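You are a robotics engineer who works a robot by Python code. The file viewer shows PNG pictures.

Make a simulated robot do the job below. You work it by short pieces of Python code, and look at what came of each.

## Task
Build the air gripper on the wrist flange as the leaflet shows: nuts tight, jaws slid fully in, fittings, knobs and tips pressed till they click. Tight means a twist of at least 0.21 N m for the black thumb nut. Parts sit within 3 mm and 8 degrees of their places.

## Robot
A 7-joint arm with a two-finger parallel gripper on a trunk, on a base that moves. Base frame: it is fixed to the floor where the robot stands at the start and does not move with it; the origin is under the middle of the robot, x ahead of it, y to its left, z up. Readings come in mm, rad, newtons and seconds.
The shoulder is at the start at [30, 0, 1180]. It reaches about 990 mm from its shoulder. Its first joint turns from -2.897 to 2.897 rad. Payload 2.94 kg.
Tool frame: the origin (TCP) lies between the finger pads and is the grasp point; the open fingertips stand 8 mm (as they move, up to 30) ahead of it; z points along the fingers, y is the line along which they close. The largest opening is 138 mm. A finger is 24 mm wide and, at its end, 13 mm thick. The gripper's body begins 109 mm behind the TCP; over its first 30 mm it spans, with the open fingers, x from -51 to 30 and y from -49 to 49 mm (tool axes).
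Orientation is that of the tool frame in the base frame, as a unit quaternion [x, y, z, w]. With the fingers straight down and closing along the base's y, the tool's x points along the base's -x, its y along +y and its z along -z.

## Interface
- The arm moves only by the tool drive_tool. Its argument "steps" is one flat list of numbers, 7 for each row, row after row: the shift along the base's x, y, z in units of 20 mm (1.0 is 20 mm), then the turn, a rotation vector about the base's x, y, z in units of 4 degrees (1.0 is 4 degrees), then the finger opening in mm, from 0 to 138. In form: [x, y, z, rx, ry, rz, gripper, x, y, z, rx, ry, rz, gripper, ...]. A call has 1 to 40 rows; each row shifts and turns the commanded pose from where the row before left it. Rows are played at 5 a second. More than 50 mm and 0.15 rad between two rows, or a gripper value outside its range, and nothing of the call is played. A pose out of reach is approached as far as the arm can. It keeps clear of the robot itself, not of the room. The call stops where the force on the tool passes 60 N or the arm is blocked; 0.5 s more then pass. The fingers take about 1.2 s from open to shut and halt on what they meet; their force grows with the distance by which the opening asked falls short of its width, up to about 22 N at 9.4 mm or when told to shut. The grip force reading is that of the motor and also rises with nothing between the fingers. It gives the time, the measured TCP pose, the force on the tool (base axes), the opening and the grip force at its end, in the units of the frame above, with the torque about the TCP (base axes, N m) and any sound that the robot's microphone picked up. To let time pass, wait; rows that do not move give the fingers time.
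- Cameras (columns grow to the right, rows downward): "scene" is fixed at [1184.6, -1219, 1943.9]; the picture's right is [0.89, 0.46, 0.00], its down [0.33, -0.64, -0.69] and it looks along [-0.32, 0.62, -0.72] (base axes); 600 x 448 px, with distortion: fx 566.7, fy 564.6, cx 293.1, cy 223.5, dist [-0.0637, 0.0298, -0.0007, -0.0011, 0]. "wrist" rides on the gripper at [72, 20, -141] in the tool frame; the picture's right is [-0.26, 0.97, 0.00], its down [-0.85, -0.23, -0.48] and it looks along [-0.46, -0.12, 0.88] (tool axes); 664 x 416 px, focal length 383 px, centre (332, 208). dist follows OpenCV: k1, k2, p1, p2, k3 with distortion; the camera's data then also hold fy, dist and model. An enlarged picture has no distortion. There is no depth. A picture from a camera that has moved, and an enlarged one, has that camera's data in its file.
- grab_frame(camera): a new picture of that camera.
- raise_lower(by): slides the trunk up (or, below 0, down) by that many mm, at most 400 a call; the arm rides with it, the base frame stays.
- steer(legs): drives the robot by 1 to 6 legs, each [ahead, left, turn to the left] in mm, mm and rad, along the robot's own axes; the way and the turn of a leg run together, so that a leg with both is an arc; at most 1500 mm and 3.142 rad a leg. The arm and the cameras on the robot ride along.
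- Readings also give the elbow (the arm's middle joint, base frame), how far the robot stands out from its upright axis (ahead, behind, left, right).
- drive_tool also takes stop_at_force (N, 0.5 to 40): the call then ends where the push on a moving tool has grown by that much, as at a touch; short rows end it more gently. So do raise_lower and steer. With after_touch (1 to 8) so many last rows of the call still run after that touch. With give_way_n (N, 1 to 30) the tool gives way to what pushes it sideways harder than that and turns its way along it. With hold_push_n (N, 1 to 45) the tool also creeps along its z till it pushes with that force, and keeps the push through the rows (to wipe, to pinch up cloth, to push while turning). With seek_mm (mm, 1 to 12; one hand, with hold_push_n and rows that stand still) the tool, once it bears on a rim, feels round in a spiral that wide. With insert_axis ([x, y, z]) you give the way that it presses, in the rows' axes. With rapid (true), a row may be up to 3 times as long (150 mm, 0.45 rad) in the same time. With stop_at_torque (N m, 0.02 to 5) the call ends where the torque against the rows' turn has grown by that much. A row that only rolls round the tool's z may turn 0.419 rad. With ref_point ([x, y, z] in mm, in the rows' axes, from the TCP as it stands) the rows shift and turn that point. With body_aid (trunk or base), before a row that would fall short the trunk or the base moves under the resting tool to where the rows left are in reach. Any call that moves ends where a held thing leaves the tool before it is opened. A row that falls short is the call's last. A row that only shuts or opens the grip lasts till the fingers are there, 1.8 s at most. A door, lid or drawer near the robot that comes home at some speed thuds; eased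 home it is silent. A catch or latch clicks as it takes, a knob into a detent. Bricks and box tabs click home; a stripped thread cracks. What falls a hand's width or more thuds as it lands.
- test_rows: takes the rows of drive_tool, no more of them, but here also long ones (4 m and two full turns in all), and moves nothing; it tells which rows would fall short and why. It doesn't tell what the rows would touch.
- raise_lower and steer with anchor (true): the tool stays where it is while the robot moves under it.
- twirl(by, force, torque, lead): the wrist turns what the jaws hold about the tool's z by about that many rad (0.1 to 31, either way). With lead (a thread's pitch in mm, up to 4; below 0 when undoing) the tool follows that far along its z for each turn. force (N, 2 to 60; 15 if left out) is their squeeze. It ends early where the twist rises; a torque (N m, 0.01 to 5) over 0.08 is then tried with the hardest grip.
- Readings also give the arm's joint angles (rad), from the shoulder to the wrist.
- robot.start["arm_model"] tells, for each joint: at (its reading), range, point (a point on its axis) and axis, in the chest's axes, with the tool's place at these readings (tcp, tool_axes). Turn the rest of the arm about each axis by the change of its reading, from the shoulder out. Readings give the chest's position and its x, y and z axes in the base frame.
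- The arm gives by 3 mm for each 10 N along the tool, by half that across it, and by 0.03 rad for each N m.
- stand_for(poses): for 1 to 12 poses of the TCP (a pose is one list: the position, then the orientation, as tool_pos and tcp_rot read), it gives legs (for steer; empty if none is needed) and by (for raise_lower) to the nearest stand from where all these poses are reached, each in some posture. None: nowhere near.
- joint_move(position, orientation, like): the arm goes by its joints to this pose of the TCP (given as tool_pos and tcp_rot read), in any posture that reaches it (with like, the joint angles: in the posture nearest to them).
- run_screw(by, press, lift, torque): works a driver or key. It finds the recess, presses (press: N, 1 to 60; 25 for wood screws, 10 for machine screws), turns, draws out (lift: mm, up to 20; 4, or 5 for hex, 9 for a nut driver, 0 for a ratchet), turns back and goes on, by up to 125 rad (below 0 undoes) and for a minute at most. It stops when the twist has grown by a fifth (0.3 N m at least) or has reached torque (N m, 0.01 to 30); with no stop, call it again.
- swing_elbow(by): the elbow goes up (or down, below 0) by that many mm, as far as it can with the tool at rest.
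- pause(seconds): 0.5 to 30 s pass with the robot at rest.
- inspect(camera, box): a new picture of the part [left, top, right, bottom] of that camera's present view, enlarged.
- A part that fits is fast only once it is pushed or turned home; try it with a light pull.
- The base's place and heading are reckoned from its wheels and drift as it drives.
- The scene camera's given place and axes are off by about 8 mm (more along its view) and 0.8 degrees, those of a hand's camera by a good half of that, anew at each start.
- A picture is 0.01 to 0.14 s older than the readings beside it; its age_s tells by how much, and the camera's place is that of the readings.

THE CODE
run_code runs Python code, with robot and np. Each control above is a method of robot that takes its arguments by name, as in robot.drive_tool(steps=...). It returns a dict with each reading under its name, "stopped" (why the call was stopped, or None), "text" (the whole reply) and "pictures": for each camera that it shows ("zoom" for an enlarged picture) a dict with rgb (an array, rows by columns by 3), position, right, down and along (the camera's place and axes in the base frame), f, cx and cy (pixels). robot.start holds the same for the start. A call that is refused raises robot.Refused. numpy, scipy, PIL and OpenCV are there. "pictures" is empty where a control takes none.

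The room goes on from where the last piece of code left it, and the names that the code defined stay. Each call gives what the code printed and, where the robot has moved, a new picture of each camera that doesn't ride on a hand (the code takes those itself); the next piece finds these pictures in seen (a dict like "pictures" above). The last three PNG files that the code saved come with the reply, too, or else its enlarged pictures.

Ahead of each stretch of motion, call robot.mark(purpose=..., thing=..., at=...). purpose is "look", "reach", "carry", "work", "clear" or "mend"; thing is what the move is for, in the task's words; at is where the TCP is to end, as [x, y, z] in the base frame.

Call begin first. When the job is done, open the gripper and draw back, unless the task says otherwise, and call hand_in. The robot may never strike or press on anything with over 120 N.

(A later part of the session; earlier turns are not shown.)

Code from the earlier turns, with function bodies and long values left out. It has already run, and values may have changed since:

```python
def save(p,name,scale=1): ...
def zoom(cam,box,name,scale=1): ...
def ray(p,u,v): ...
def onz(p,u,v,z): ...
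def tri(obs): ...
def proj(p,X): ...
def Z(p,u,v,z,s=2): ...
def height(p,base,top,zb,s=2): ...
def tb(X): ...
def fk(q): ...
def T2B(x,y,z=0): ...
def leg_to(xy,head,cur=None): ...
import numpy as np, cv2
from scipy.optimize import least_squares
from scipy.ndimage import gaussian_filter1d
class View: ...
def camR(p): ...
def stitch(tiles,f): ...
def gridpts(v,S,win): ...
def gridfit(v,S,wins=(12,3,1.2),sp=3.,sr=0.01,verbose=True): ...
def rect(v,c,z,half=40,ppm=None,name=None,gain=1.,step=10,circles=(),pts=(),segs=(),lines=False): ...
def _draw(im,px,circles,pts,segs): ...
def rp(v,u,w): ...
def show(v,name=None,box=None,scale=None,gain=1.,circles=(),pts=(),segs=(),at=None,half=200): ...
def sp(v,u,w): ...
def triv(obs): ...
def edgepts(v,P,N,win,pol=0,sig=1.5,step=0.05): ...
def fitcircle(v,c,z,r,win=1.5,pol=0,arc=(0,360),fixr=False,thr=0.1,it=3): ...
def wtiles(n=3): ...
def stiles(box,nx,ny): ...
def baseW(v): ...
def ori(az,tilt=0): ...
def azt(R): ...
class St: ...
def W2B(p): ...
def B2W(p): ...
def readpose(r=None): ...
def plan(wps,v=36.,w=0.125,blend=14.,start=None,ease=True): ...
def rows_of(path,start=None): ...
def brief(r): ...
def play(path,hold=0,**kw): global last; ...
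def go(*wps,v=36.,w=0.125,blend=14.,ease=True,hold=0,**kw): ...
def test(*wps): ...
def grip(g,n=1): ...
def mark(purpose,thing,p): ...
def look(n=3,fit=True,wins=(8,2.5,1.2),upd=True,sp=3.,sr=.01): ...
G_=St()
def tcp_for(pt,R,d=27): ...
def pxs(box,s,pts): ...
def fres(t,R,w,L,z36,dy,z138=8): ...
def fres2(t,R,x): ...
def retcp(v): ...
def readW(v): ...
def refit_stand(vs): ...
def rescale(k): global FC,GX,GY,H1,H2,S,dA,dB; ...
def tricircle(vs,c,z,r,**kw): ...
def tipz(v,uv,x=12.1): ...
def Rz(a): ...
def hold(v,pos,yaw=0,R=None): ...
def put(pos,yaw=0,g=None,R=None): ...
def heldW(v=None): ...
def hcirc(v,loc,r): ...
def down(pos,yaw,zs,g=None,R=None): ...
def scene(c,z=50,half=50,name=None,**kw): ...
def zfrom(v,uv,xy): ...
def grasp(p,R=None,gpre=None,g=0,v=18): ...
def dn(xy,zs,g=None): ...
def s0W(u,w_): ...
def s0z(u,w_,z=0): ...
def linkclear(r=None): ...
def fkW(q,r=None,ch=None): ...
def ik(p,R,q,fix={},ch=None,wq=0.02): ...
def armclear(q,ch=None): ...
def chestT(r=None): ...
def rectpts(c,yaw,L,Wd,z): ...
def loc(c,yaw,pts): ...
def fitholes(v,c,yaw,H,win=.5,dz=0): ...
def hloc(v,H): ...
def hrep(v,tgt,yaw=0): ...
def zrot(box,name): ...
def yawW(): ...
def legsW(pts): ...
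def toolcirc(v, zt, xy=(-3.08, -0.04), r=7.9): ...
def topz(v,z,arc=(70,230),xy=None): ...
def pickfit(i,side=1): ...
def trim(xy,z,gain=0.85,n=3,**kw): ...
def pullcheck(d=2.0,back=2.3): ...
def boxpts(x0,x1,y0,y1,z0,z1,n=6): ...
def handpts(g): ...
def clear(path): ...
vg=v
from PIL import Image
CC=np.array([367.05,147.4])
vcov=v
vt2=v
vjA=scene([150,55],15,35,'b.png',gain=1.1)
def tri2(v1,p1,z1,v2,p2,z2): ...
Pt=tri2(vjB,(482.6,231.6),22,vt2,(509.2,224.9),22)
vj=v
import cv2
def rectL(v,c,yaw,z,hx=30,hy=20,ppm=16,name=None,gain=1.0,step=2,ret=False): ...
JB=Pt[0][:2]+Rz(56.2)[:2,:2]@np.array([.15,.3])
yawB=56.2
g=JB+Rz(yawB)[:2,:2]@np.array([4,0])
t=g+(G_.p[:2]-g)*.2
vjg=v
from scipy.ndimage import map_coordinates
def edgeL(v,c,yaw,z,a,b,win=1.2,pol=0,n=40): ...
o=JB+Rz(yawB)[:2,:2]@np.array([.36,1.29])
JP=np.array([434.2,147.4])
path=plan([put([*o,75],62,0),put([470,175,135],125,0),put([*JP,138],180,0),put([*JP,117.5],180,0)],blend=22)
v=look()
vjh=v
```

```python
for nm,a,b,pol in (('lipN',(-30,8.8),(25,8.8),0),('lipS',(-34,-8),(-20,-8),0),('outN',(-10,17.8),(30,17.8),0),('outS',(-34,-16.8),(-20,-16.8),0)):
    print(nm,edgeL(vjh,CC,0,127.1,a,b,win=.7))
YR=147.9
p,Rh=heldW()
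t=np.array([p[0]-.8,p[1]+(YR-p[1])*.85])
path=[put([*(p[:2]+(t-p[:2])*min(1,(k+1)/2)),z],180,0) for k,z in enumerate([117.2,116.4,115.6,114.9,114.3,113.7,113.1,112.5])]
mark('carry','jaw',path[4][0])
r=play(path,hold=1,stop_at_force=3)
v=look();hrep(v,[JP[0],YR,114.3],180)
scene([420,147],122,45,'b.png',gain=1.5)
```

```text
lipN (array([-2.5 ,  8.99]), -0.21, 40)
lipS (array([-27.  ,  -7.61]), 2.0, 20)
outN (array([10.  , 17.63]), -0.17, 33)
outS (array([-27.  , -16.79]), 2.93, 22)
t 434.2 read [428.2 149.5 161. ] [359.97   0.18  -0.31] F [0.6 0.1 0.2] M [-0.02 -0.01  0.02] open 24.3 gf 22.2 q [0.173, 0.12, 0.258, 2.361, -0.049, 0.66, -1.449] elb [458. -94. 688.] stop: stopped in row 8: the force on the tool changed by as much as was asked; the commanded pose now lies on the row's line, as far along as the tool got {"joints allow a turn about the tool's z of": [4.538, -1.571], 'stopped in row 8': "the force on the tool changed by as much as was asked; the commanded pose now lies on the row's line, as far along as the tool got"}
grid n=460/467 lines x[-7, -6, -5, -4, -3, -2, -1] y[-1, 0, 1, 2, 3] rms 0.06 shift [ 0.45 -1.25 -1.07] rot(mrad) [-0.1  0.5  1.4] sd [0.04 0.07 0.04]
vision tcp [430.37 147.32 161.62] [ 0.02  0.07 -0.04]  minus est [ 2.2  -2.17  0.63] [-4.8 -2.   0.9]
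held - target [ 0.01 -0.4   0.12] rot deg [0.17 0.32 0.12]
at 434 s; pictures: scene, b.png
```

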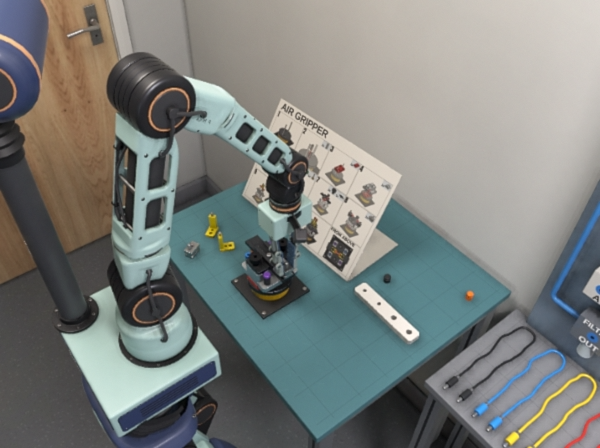

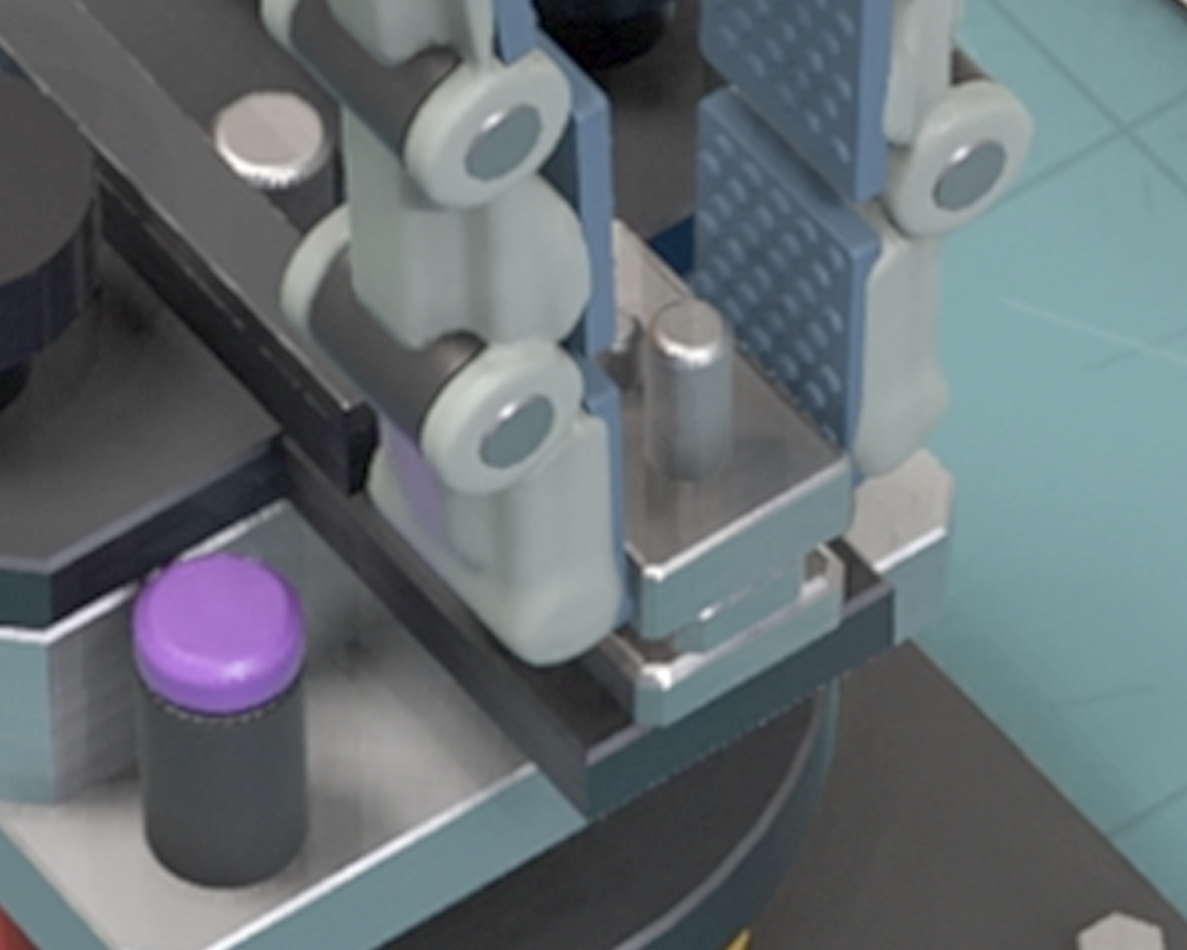

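```python
p,Rh=heldW()
xs=[433,431.5,430,428.5,427,425,422,418,414,410,407,404.5,402.5,401,399.7,398.5,397.3]
path=[(np.array([x,p[1]+.3,p[2]-.2])-G_.Rt@G_.hp,G_.Rt.copy(),0) for x in xs]
mark('work','jaw',path[-4][0])
r=play(path,hold=1,stop_at_force=12)
v=look();hrep(v,[400.9,YR,114.3],180)
show(v,'a.png',at=[385,147,130],half=380,gain=1.5)
scene([390,147],130,45,'b.png',gain=1.5)
```

```text
t 437.9 read [395.1 149.4 162.4] [359.97  -0.79  -0.16] F [7.9 0.4 0.2] M [ 0.05 -0.28 -0.02] open 24.3 gf 21.7 q [0.087, 0.136, 0.297, 2.344, -0.087, 0.668, -1.297] elb [451. -87. 687.] stop: None {"joints allow a turn about the tool's z of": [4.363, -1.745]}
grid n=444/459 lines x[-7, -6, -5, -4, -3, -2, -1] y[-1, 0, 1, 2, 3] rms 0.06 shift [ 0.77 -0.87  1.57] rot(mrad) [-3.   0.6  0.7] sd [0.04 0.08 0.04]
vision tcp [396.15 147.92 161.77] [ 0.06 -0.73 -0.03]  minus est [2.69 0.31 0.35] [ -0.2 -13.8   0.7]
held - target [-0.26  0.2   0.33] rot deg [ 0.16 -0.48  0.16]
at 438 s; pictures: scene, a.png, b.png
```

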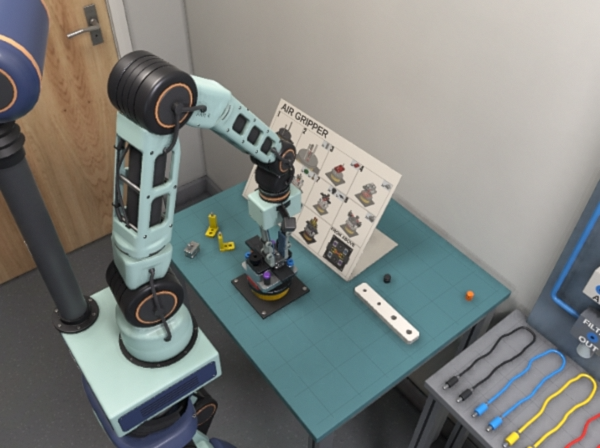

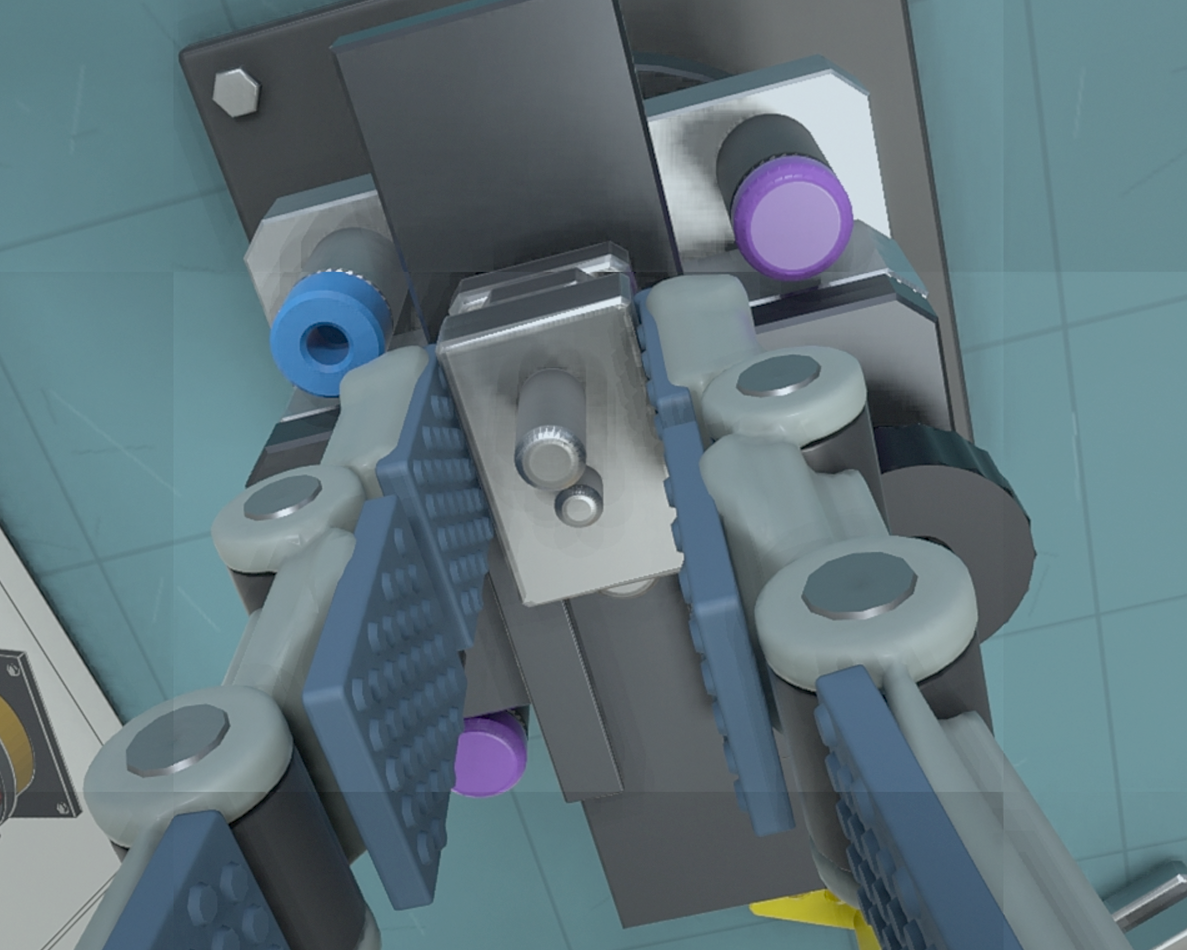

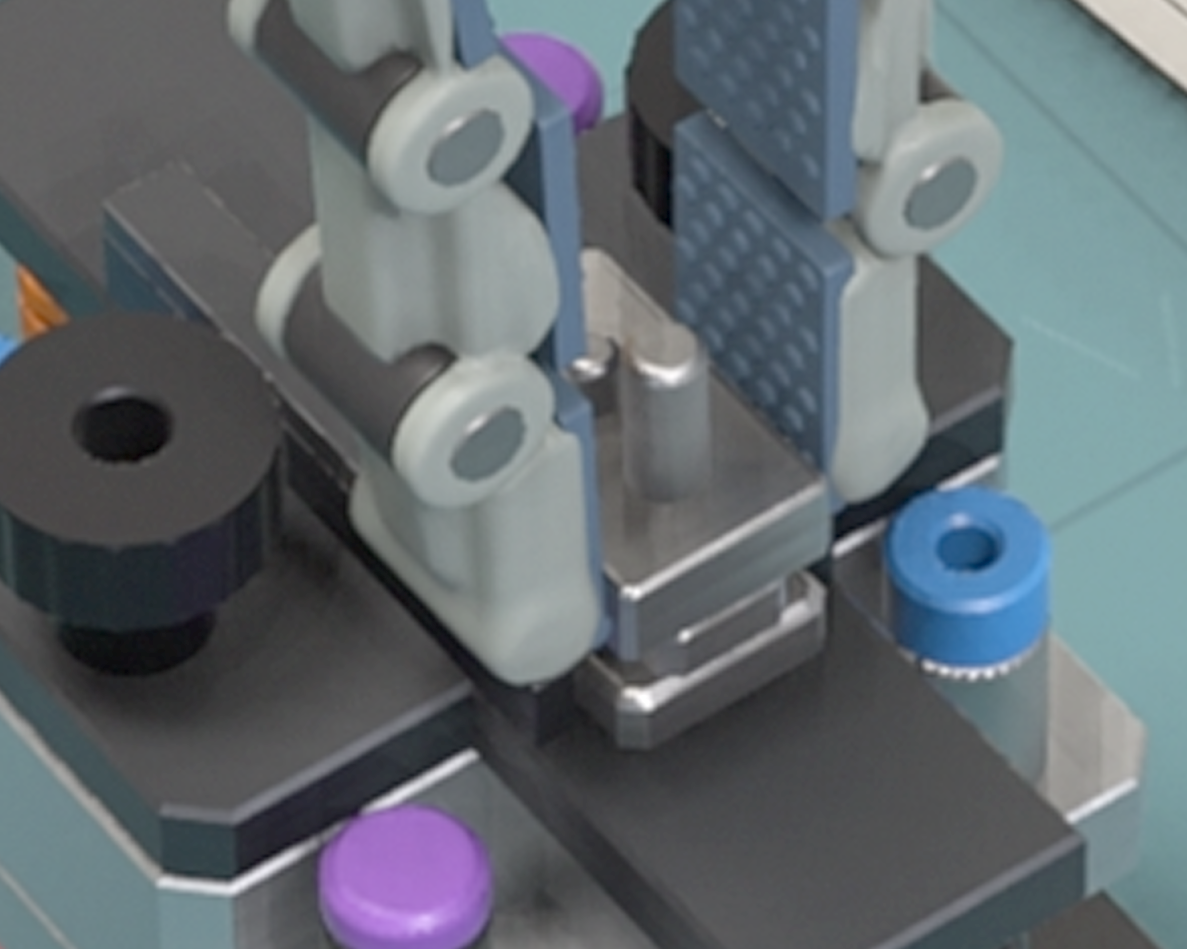

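```python
vj1=v
A=np.array([45,280,0.]);B=np.array([464,315,0.]);C=np.array([32,429,260.])
ex=(B-A)/np.linalg.norm(B-A);ey=(C-A)-ex*((C-A)@ex);ey/=np.linalg.norm(ey)
def leaf(v,u0,u1,w0,w1,ppm=10,name=None):
    us=np.arange(u0,u1,1/ppm);ws=np.arange(w1,w0,-1/ppm);U,Wg=np.meshgrid(us,ws)
    P=A+U[...,None]*ex+Wg[...,None]*ey
    uv=v.proj(P.reshape(-1,3)).reshape(U.shape+(2,)).astype(np.float32)
    src=v.img if hasattr(v,'img') else v.rgb
    im=cv2.remap(np.ascontiguousarray(src),uv[...,0],uv[...,1],cv2.INTER_CUBIC)
    if name: Image.fromarray(im).save(name)
    return im
c=A+ex*365+ey*50
vl=scene(c,c[2],55)
im=leaf(vl,310,420,0,100,name='a.png')
```

```text
at 438 s; pictures: a.png
```

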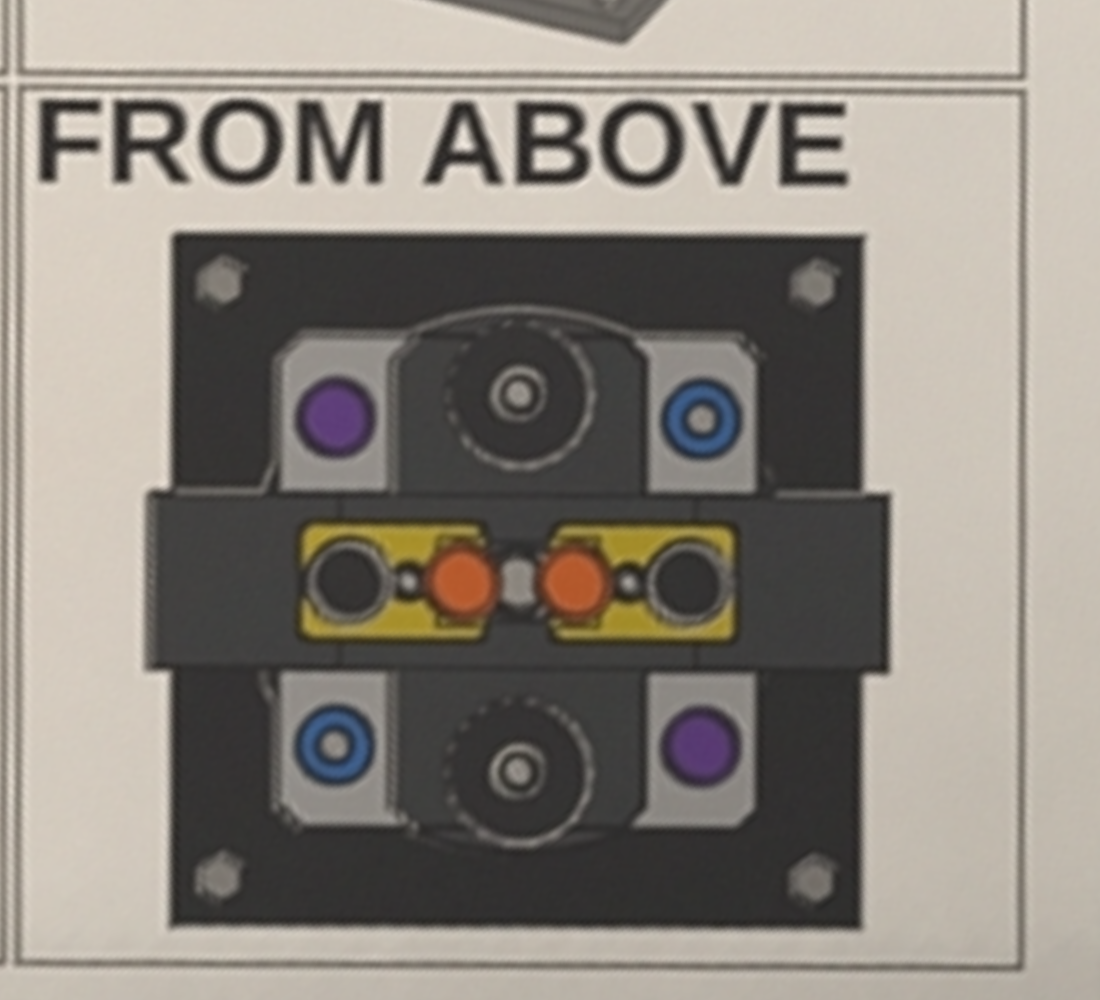

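```python
p0=G_.p.copy();R=G_.Rt.copy()
# jaw A from the earlier pictures
Xa=vcov.proj(np.array([133.9,36.4,22.]));d=vcov.R@vcov.dirs(Xa);PA=vcov.t+d*(42.2-vcov.t[2])/d[2]
Xa=vcov.proj(np.array([142.4,51.7,22.]));d=vcov.R@vcov.dirs(Xa);PS=vcov.t+d*(31.2-vcov.t[2])/d[2]
print(PA,PS)
dd=(PS-PA)[:2];yawA=np.degrees(np.arctan2(dd[1],dd[0]));print(yawA)
ims=[rectL(vv,PA,yawA,24.4,hx=34,hy=16) for vv in (vjA,vcov)]
Image.fromarray(np.vstack([np.array(i) for i in ims])).save('c.png')
gA=PA[:2]+Rz(yawA)[:2,:2]@np.array([4,0])
mark('clear','jaw',p0+[0,0,40])
r=play([(p0,R,31)])
path=plan([(p0+[1.5,0,42],R,32),(np.array([290,110,205.]),ori(335),36),(np.array([*gA,150]),ori(yawA+180),36),(np.array([*gA,78]),ori(yawA+180),36)],blend=25)
mark('reach','jaw',path[-1][0])
r=play(path,hold=1)
v=look();vj=v
rectL(v,PA,yawA,24.4,hx=34,hy=20,name='a.png')
scene(CC,130,60,'b.png',gain=1.5)
```

```text
[158.83358605  43.72332629  42.2       ] [153.43713677  54.46161931  31.2       ]
116.68147501116847
t 438.9 read [394.3 147.8 160.9] [ 0.08 -0.79 -0.16] F [ 0.9 -0.1 -0.1] M [ 0.01 -0.01  0.01] open 30.3 gf 0.1 q [0.086, 0.136, 0.297, 2.344, -0.087, 0.668, -1.295] elb [451. -87. 687.] stop: None {'mean force': [0.46, -0.25, 0.08], "joints allow a turn about the tool's z of": [4.363, -1.745]}
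t 442.4 read [151.5  47.7  76.4] [296.93   0.48  -0.18] F [-0.7 -0.6  0.2] M [ 0.01 -0.01  0.  ] open 35.6 gf 0.1 q [-0.625, 0.463, 0.365, 2.243, -0.367, 0.483, 0.81] elb [334. -25. 640.] stop: None {"joints allow a turn about the tool's z of": [3.316, -4.538]}
grid n=322/327 lines x[-7, -6, -5, -4, -3] y[-1, 0, 1, 2] rms 0.06 shift [-0.74 -0.66  0.63] rot(mrad) [-1.  -0.5  0.7] sd [0.06 0.04 0.05]
vision tcp [151.95  47.29  76.85] [296.92   0.58  -0.01]  minus est [-5.08 -0.   -1.15] [9.  4.5 4.2]
at 442 s; pictures: scene, c.png, a.png, b.png
```

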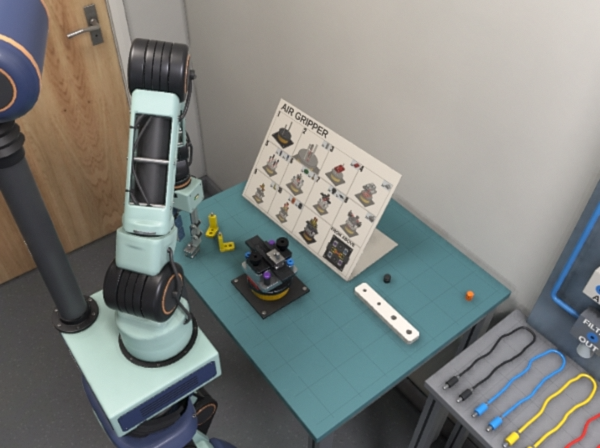

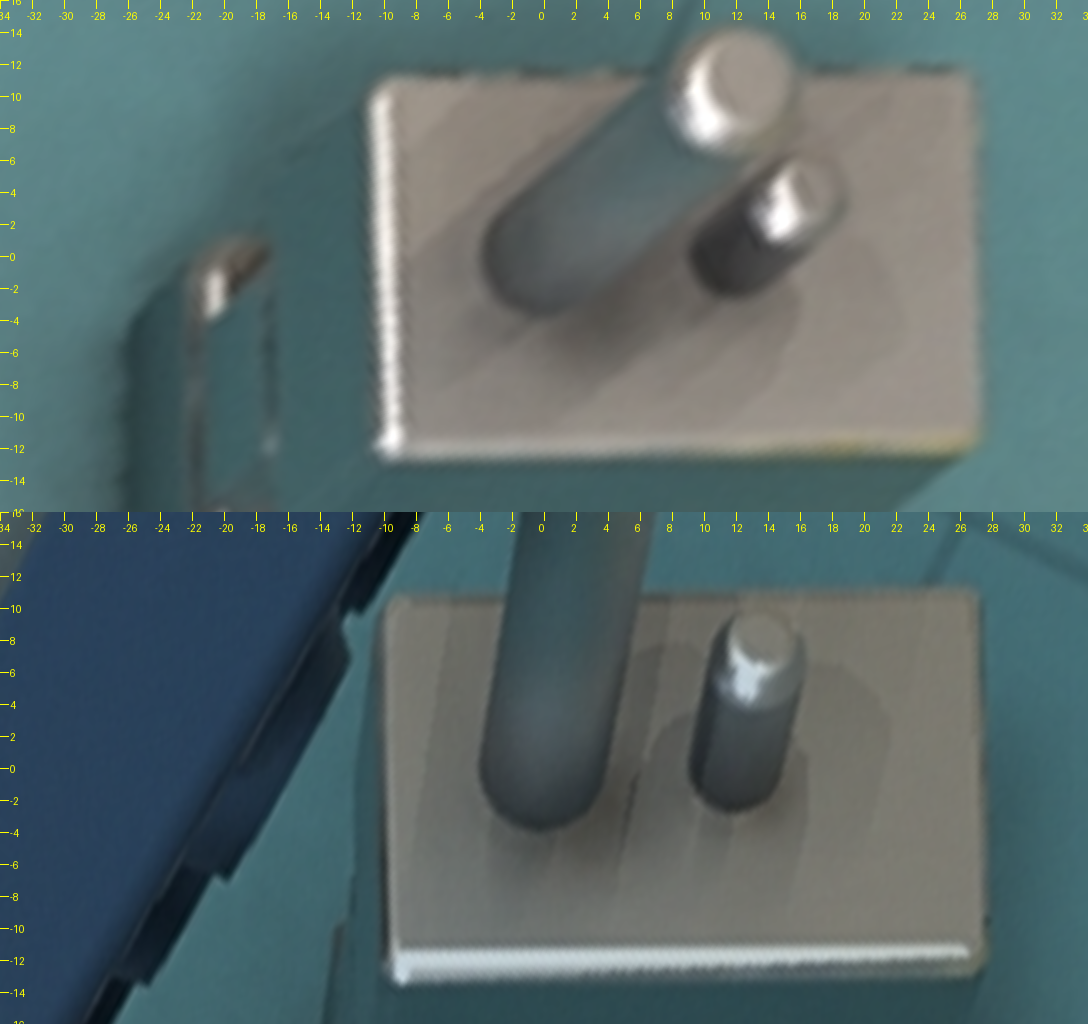

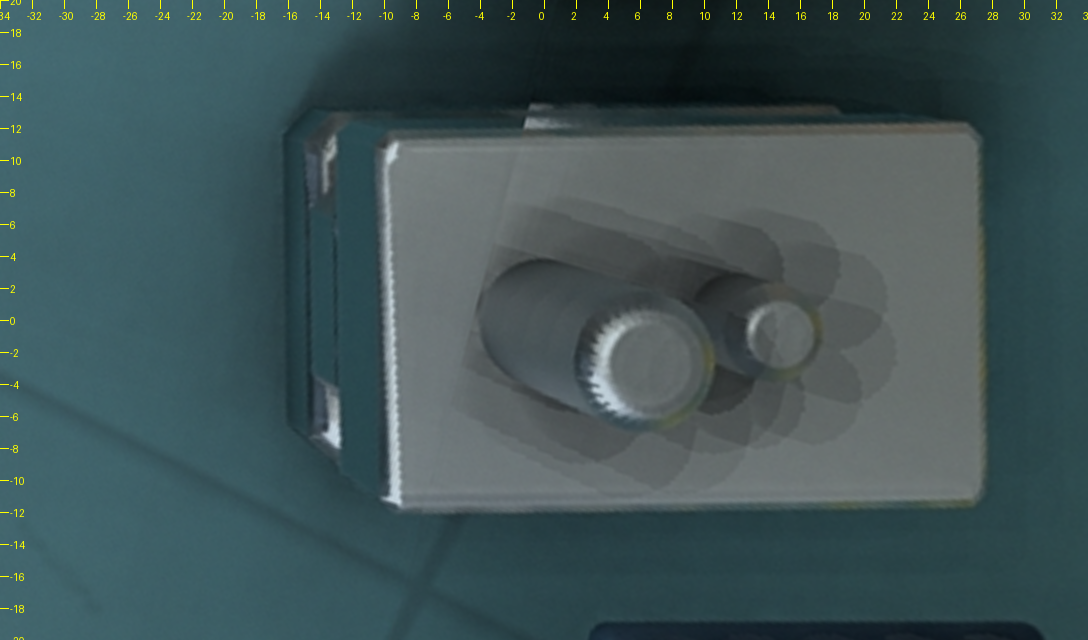

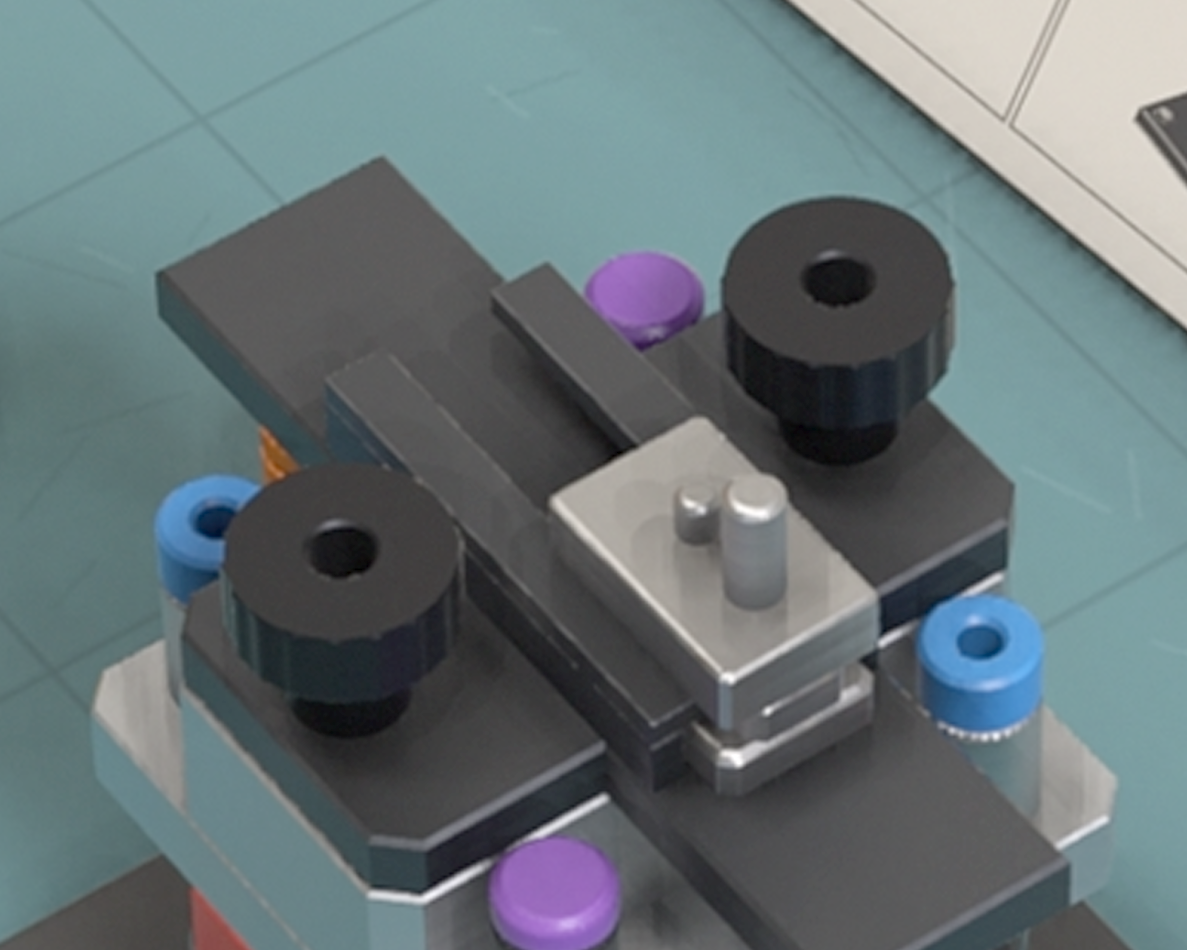

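```python
yawA=117.5;JA=PA[:2].copy()
g=JA+Rz(yawA)[:2,:2]@np.array([4,0])
t=g+(G_.p[:2]-g)*.15
R=ori(yawA+180)
mark('reach','jaw',[*g,46.8])
path=plan([(np.array([*t,66]),R,35),(np.array([*t,47.]),R,35)],v=18,blend=6)
r=play(path+[path[-1],(path[-1][0],R,0)])
v=look();vjg=v
rectL(v,JA,yawA,24.4,hx=34,hy=20,name='a.png')
print('side',edgeL(v,JA,yawA,24.4,(16.5,-11.8),(26,-11.8),pol=1,win=2),'inner',edgeL(v,JA,yawA,24.4,(27.4,-9),(27.4,7),pol=-1),'foot',edgeL(v,JA,yawA,0,(-9.7,-8),(-9.7,8),win=1))
```

```text
t 444.3 read [157.4  47.2  47.5] [297.58   0.08  -0.08] F [-0.2 -0.7  0. ] M [-0.01  0.02  0.  ] open 24.1 gf 21.7 q [-0.66, 0.534, 0.314, 2.251, -0.414, 0.408, 0.836] elb [314.  -9. 630.] stop: None {'mean force': [0.0, 0.28, 0.27], "joints allow a turn about the tool's z of": [3.491, -4.538]}
grid n=262/268 lines x[-7, -6, -5, -4, -3] y[-1, 0, 1, 2] rms 0.05 shift [-1.65 -1.22 -0.21] rot(mrad) [-1.9  1.1  1.4] sd [0.06 0.04 0.05]
vision tcp [156.45  45.57  47.24] [297.51   0.07   0.09]  minus est [ 0.22 -1.7   0.24] [0.4 1.9 0.1]
side (array([ 21.25, -10.31]), 0.04, 34) inner (array([26.92, -1.  ]), -0.07, 39) foot (array([-10.23,   0.  ]), -0.01, 25)
at 444 s; pictures: scene, a.png
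```

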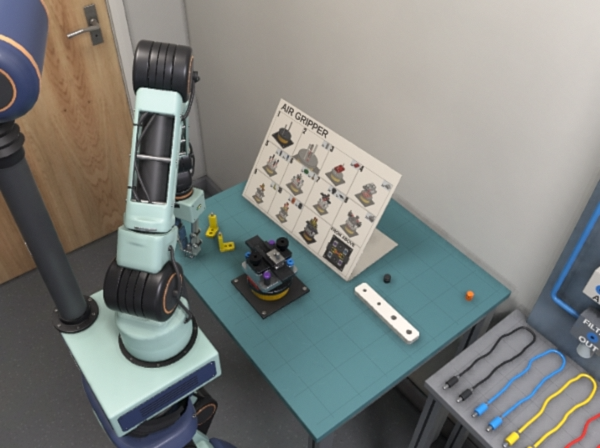

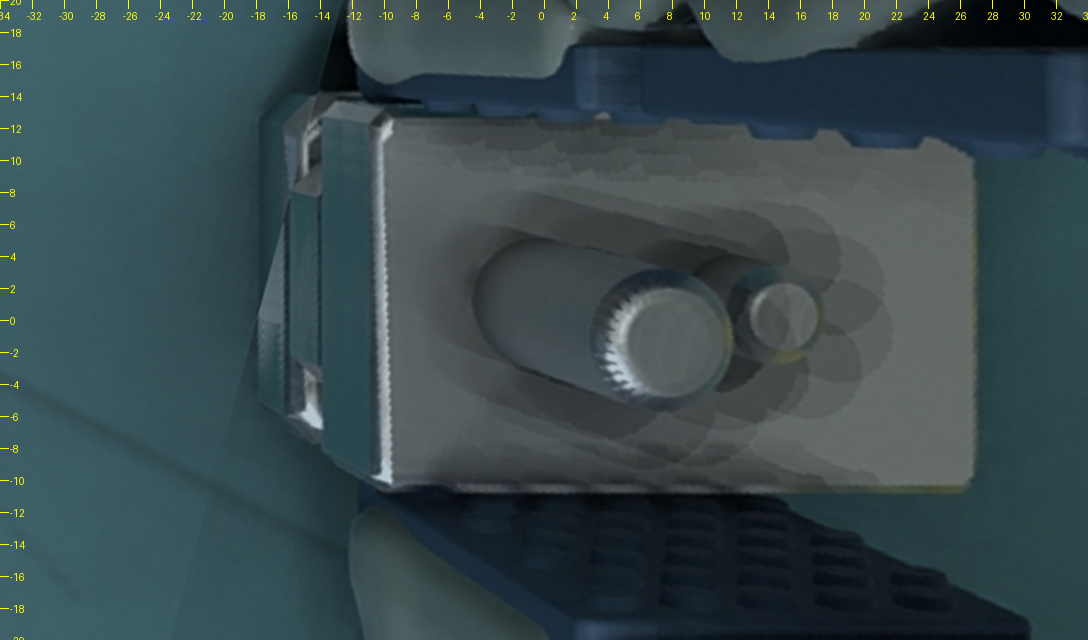

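```python
o=JA+Rz(yawA)[:2,:2]@np.array([-.4,1.3])
hold(vjg,[*o,0],117.5)
JP=np.array([300.0,YR])
path=plan([put([*o,85],112,0),put([245,100,138],50,0),put([*JP,138],0,0),put([*JP,117.5],0,0)],blend=22)
mark('carry','jaw',path[-1][0])
r=play(path,hold=2)
v=look();vjh=v;hrep(v,[*JP,117.5],0)
rectL(v,CC,0,127.1,hx=60,hy=30,ppm=10,name='a.png',gain=1.8,step=4)
for nm,a,b,pol in (('lipN',(-28,8.8),(0,8.8),0),('lipS',(-28,-8),(0,-8),0),('outS',(-30,-16.8),(0,-16.8),0)):
    print(nm,edgeL(vjh,CC,0,127.1,a,b,win=.7))
```

```text
held at [ 3.2  -0.03 47.23]
t 449.1 read [303.3 151.4 165.5] [179.75  -0.09  -0.14] F [-0.4 -0.2 -0.5] M [ 0.02 -0.   -0.02] open 24.1 gf 21.9 q [-0.401, 0.194, 0.038, 2.243, -0.012, 0.705, 2.023] elb [413. -78. 683.] stop: None {'mean force': [0.29, 0.31, -2.17], "joints allow a turn about the tool's z of": [1.047, -6.109]}
grid n=620/631 lines x[-4, -3, -2, -1, 0, 1, 2] y[-1, 0, 1, 2, 3, 4] rms 0.05 shift [-0.28 -1.51 -0.49] rot(mrad) [ 2.9  1.  -0.2] sd [0.03 0.03 0.04]
vision tcp [302.77 151.34 165.39] [179.81   0.02   0.1 ]  minus est [-0.37  3.47  0.65] [ 0.2  0.9 -3.4]
held - target [-0.41  3.49  0.66] rot deg [ 0.01  0.05 -0.2 ]
lipN (array([-14.  ,   9.16]), -0.16, 35)
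lipS (array([-14.  ,  -8.07]), -0.08, 40)
outS (array([-15.  , -16.53]), -0.28, 27)
at 449 s; pictures: scene, a.png
```

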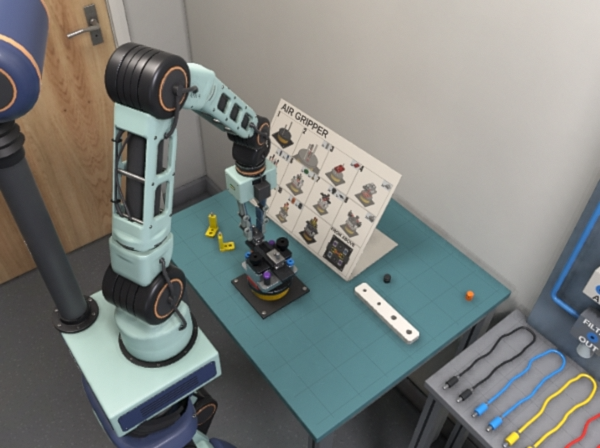

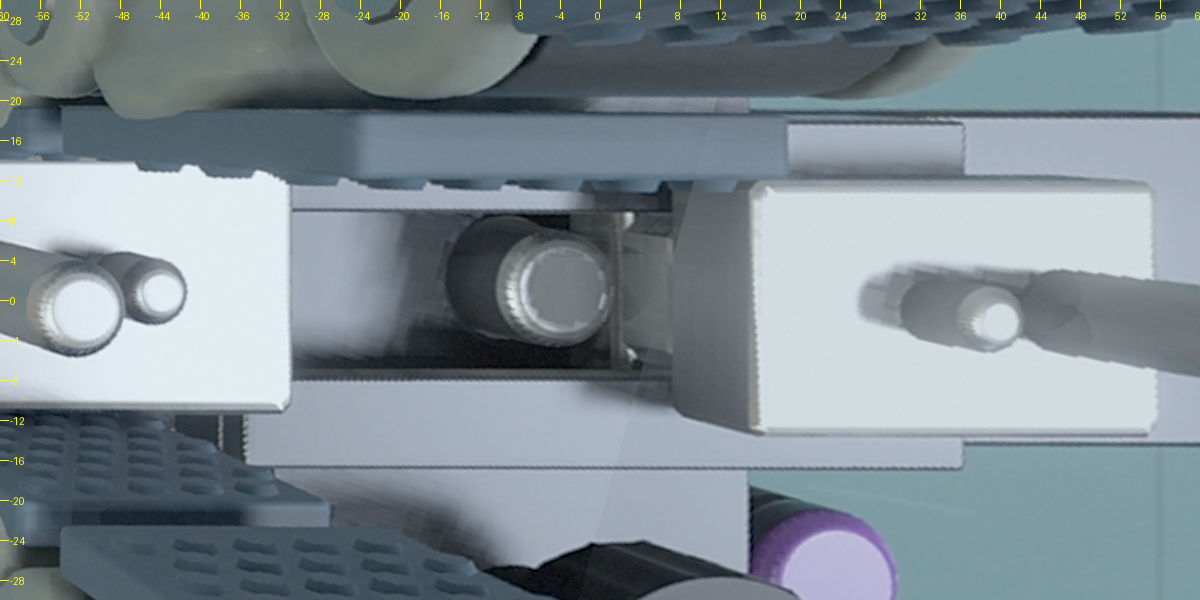

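```python
YR=147.95
mark('carry','jaw',put([*JP,114.3],0,0)[0])
r=trim([300.3,YR],116.3,gain=.85)
v=look();hrep(v,[300.3,YR,116.3],0)
p,Rh=heldW()
t=np.array([p[0],p[1]+(YR-p[1])*.7])
r=play(dn(t,[p[2]-.8*k for k in range(1,7)]),hold=1,stop_at_force=3)
v=look();hrep(v,[300.3,YR,114.3],0)
scene([320,147],125,45,'b.png',gain=1.5)
```

```text
t 450.0 read [304.  148.8 163.5] [179.75  -0.11  -0.02] F [ 1.5  0.5 -2.3] M [-0.    0.01 -0.01] open 24.1 gf 21.5 q [-0.403, 0.192, 0.04, 2.257, -0.012, 0.695, 2.025] elb [413. -78. 683.] stop: None {"joints allow a turn about the tool's z of": [1.047, -6.109]}
grid n=600/608 lines x[-4, -3, -2, -1, 0, 1, 2] y[-1, 0, 1, 2, 3, 4] rms 0.05 shift [ 0.02 -0.1  -0.08] rot(mrad) [1.7 0.6 3. ] sd [0.03 0.03 0.04]
vision tcp [303.3  148.01 162.99] [179.85   0.01   0.1 ]  minus est [-0.08 -0.4  -0.54] [0.  0.1 0.8]
held - target [-0.19  0.11 -0.54] rot deg [ 0.01  0.06 -0.15]
t 451.3 read [304.1 148.3 162.1] [179.75  -0.11  -0.02] F [-0.4  0.1 -0.4] M [ 0.05  0.03 -0.02] open 24.1 gf 22.0 q [-0.403, 0.195, 0.038, 2.257, -0.012, 0.689, 2.025] elb [411. -76. 681.] stop: stopped in row 4: the force on the tool changed by as much as was asked; the commanded pose now lies on the row's line, as far along as the tool got {"joints allow a turn about the tool's z of": [1.047, -6.109], 'stopped in row 4': "the force on the tool changed by as much as was asked; the commanded pose now lies on the row's line, as far along as the tool got"}
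grid n=592/602 lines x[-4, -3, -2, -1, 0, 1, 2] y[-1, 0, 1, 2, 3, 4] rms 0.05 shift [ 0.47 -1.19  0.5 ] rot(mrad) [0.6 0.2 1. ] sd [0.03 0.03 0.04]
vision tcp [303.29 148.16 161.62] [179.84  -0.01   0.14]  minus est [-0.82 -0.18 -0.47] [ 2.9 -1.7  1.7]
held - target [-0.22  0.31  0.09] rot deg [ 0.06  0.08 -0.16]
at 451 s; pictures: scene, b.png
```

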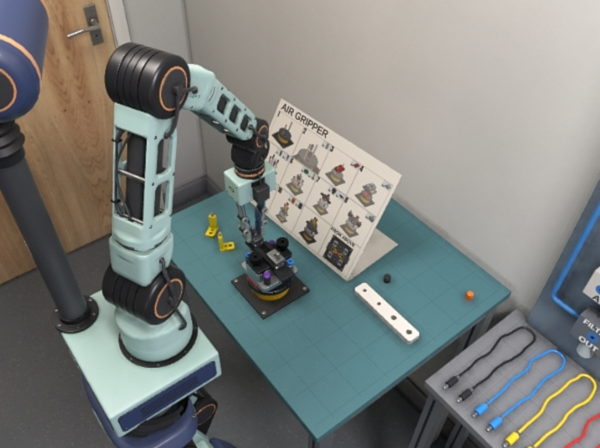

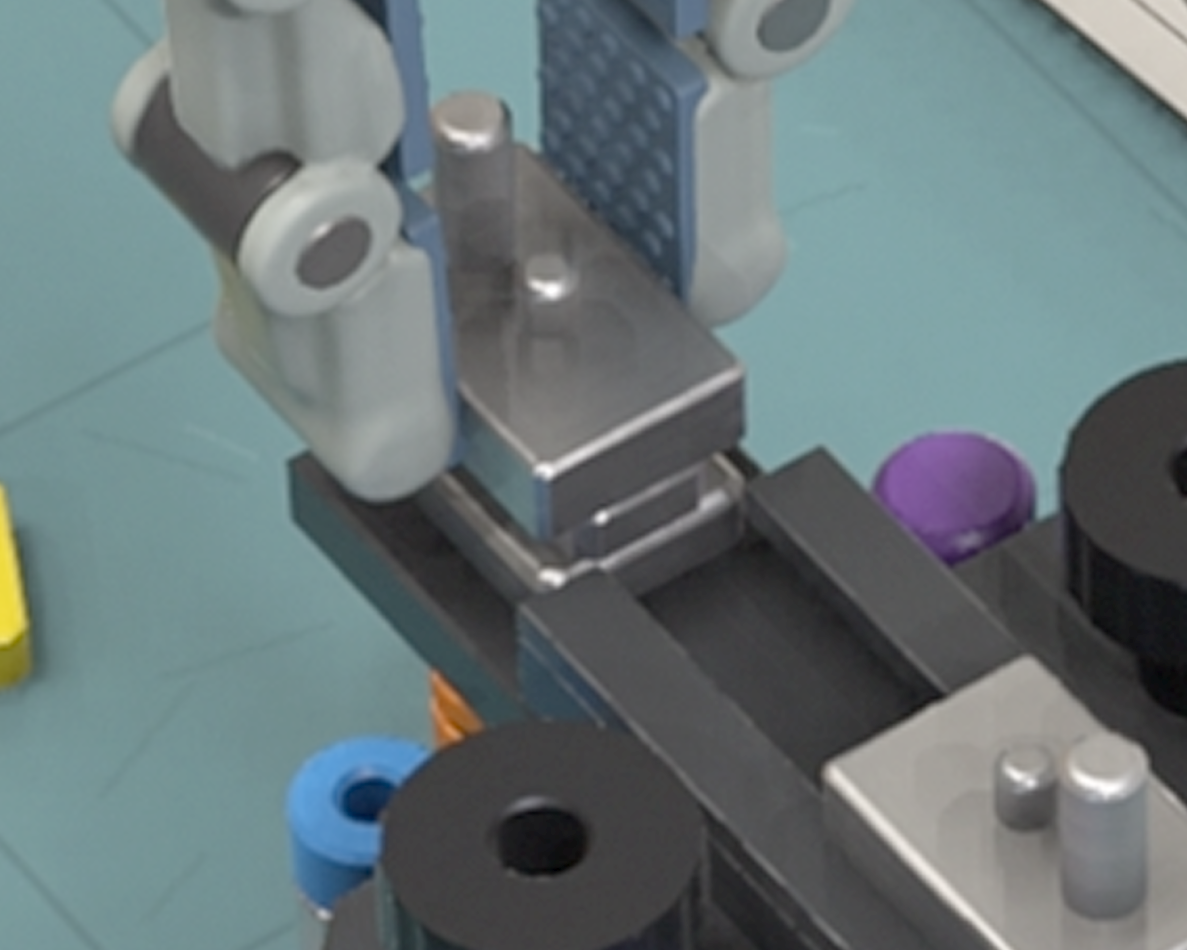

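```python
p,Rh=heldW()
xs=[301.3,302.7,304,305.5,307,309,312,316,320,324,327,329.5,331.3,332.7,333.8,334.8,335.8,336.6]
path=[(np.array([x,p[1]-.2,p[2]-.2])-G_.Rt@G_.hp,G_.Rt.copy(),0) for x in xs]
mark('work','jaw',path[-4][0])
r=play(path,hold=1,stop_at_force=12)
v=look();vj2=v;hrep(v,[333.6,YR,114.3],0)
rectL(v,CC,0,138.7,hx=55,hy=25,ppm=12,name='a.png',step=4)
scene(CC,130,55,'b.png',gain=1.5)
```

```text
t 455.3 read [337.8 147.6 161.4] [179.86  -0.5    0.13] F [-9.   1.7  0.5] M [0.09 0.3  0.01] open 24.1 gf 22.2 q [-0.33, 0.159, 0.009, 2.306, 0.012, 0.672, 1.902] elb [426. -84. 683.] stop: None {"joints allow a turn about the tool's z of": [1.222, -5.934]}
grid n=608/612 lines x[-4, -3, -2, -1, 0, 1, 2] y[-1, 0, 1, 2, 3, 4] rms 0.05 shift [ 1.4   0.25 -0.15] rot(mrad) [1.5 0.3 2.6] sd [0.03 0.04 0.04]
vision tcp [337.92 147.57 161.77] [179.91  -0.54   0.24]  minus est [-1.89 -0.39  0.35] [1.8 9.3 1.2]
held - target [ 0.67 -0.21  0.28] rot deg [ 0.16  0.62 -0.09]
at 455 s; pictures: scene, a.png, b.png
```

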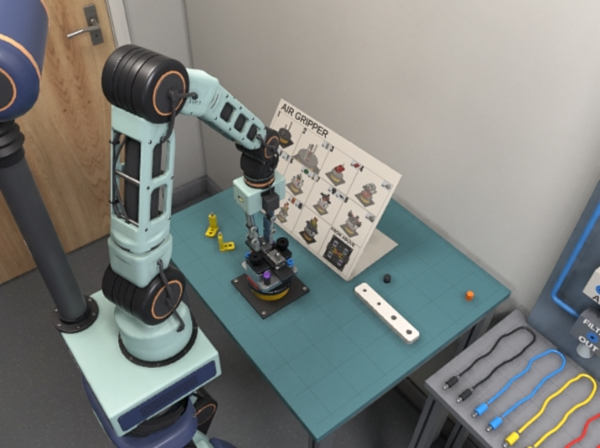

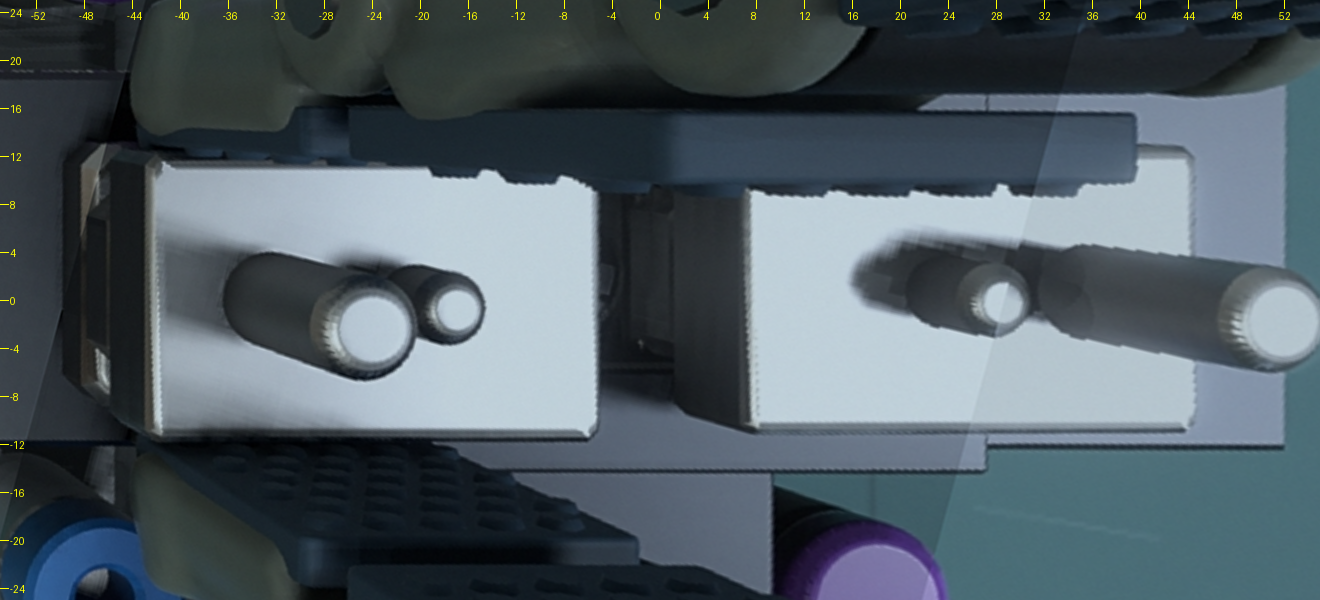

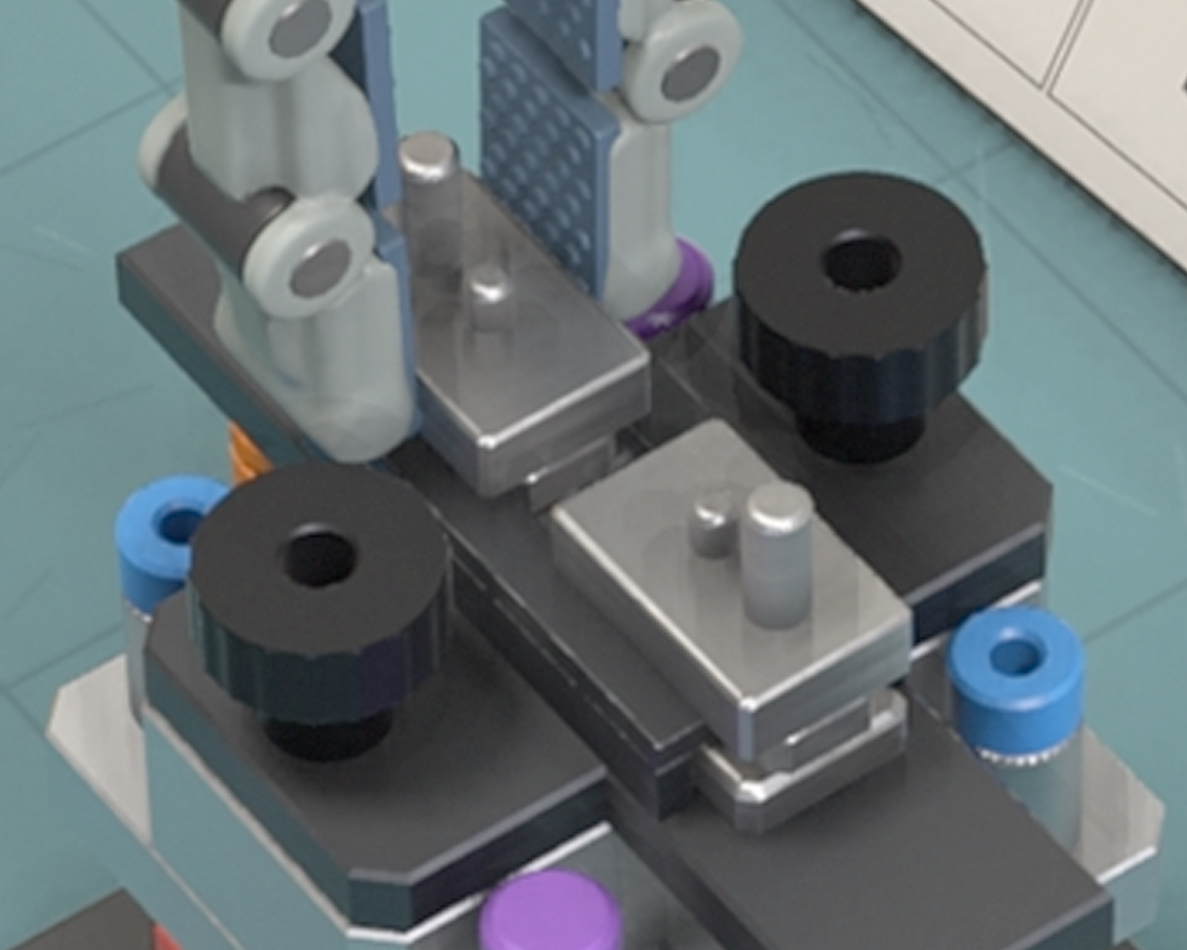

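```python
vy=scene([155,132],30,65,'a.png',gain=1.0)
for n in ['vg','vj','vjg','vcov','vn2','vng','vj1','vring']:
    vv=globals()[n];print(n,vv.t.round(),vv.proj(np.array([[121,130,10.],[190,132,10.]])).round().tolist())
show(vg,'b.png',at=[150,130,30],half=450,gain=1.2)
show(vj,'c.png',at=[155,130,30],half=550,gain=1.2)
```

```text
vg [ 24.  31. 170.] [[529.0, 760.0], [157.0, 826.0]]
vj [165. -26. 213.] [[1039.0, 810.0], [727.0, 766.0]]
vjg [170. -27. 184.] [[1060.0, 918.0], [715.0, 869.0]]
vcov [437. 125. 267.] [[1235.0, 1065.0], [1190.0, 912.0]]
vn2 [ 33. 134. 208.] [[455.0, 127.0], [86.0, 255.0]]
vng [ 36. 132. 185.] [[402.0, 157.0], [-10.0, 299.0]]
vj1 [465. 127. 299.] [[1232.0, 1061.0], [1192.0, 921.0]]
vring [346.  77. 274.] [[2142.0, -45.0], [1780.0, 63.0]]
at 455 s; pictures: a.png, b.png, c.png
```

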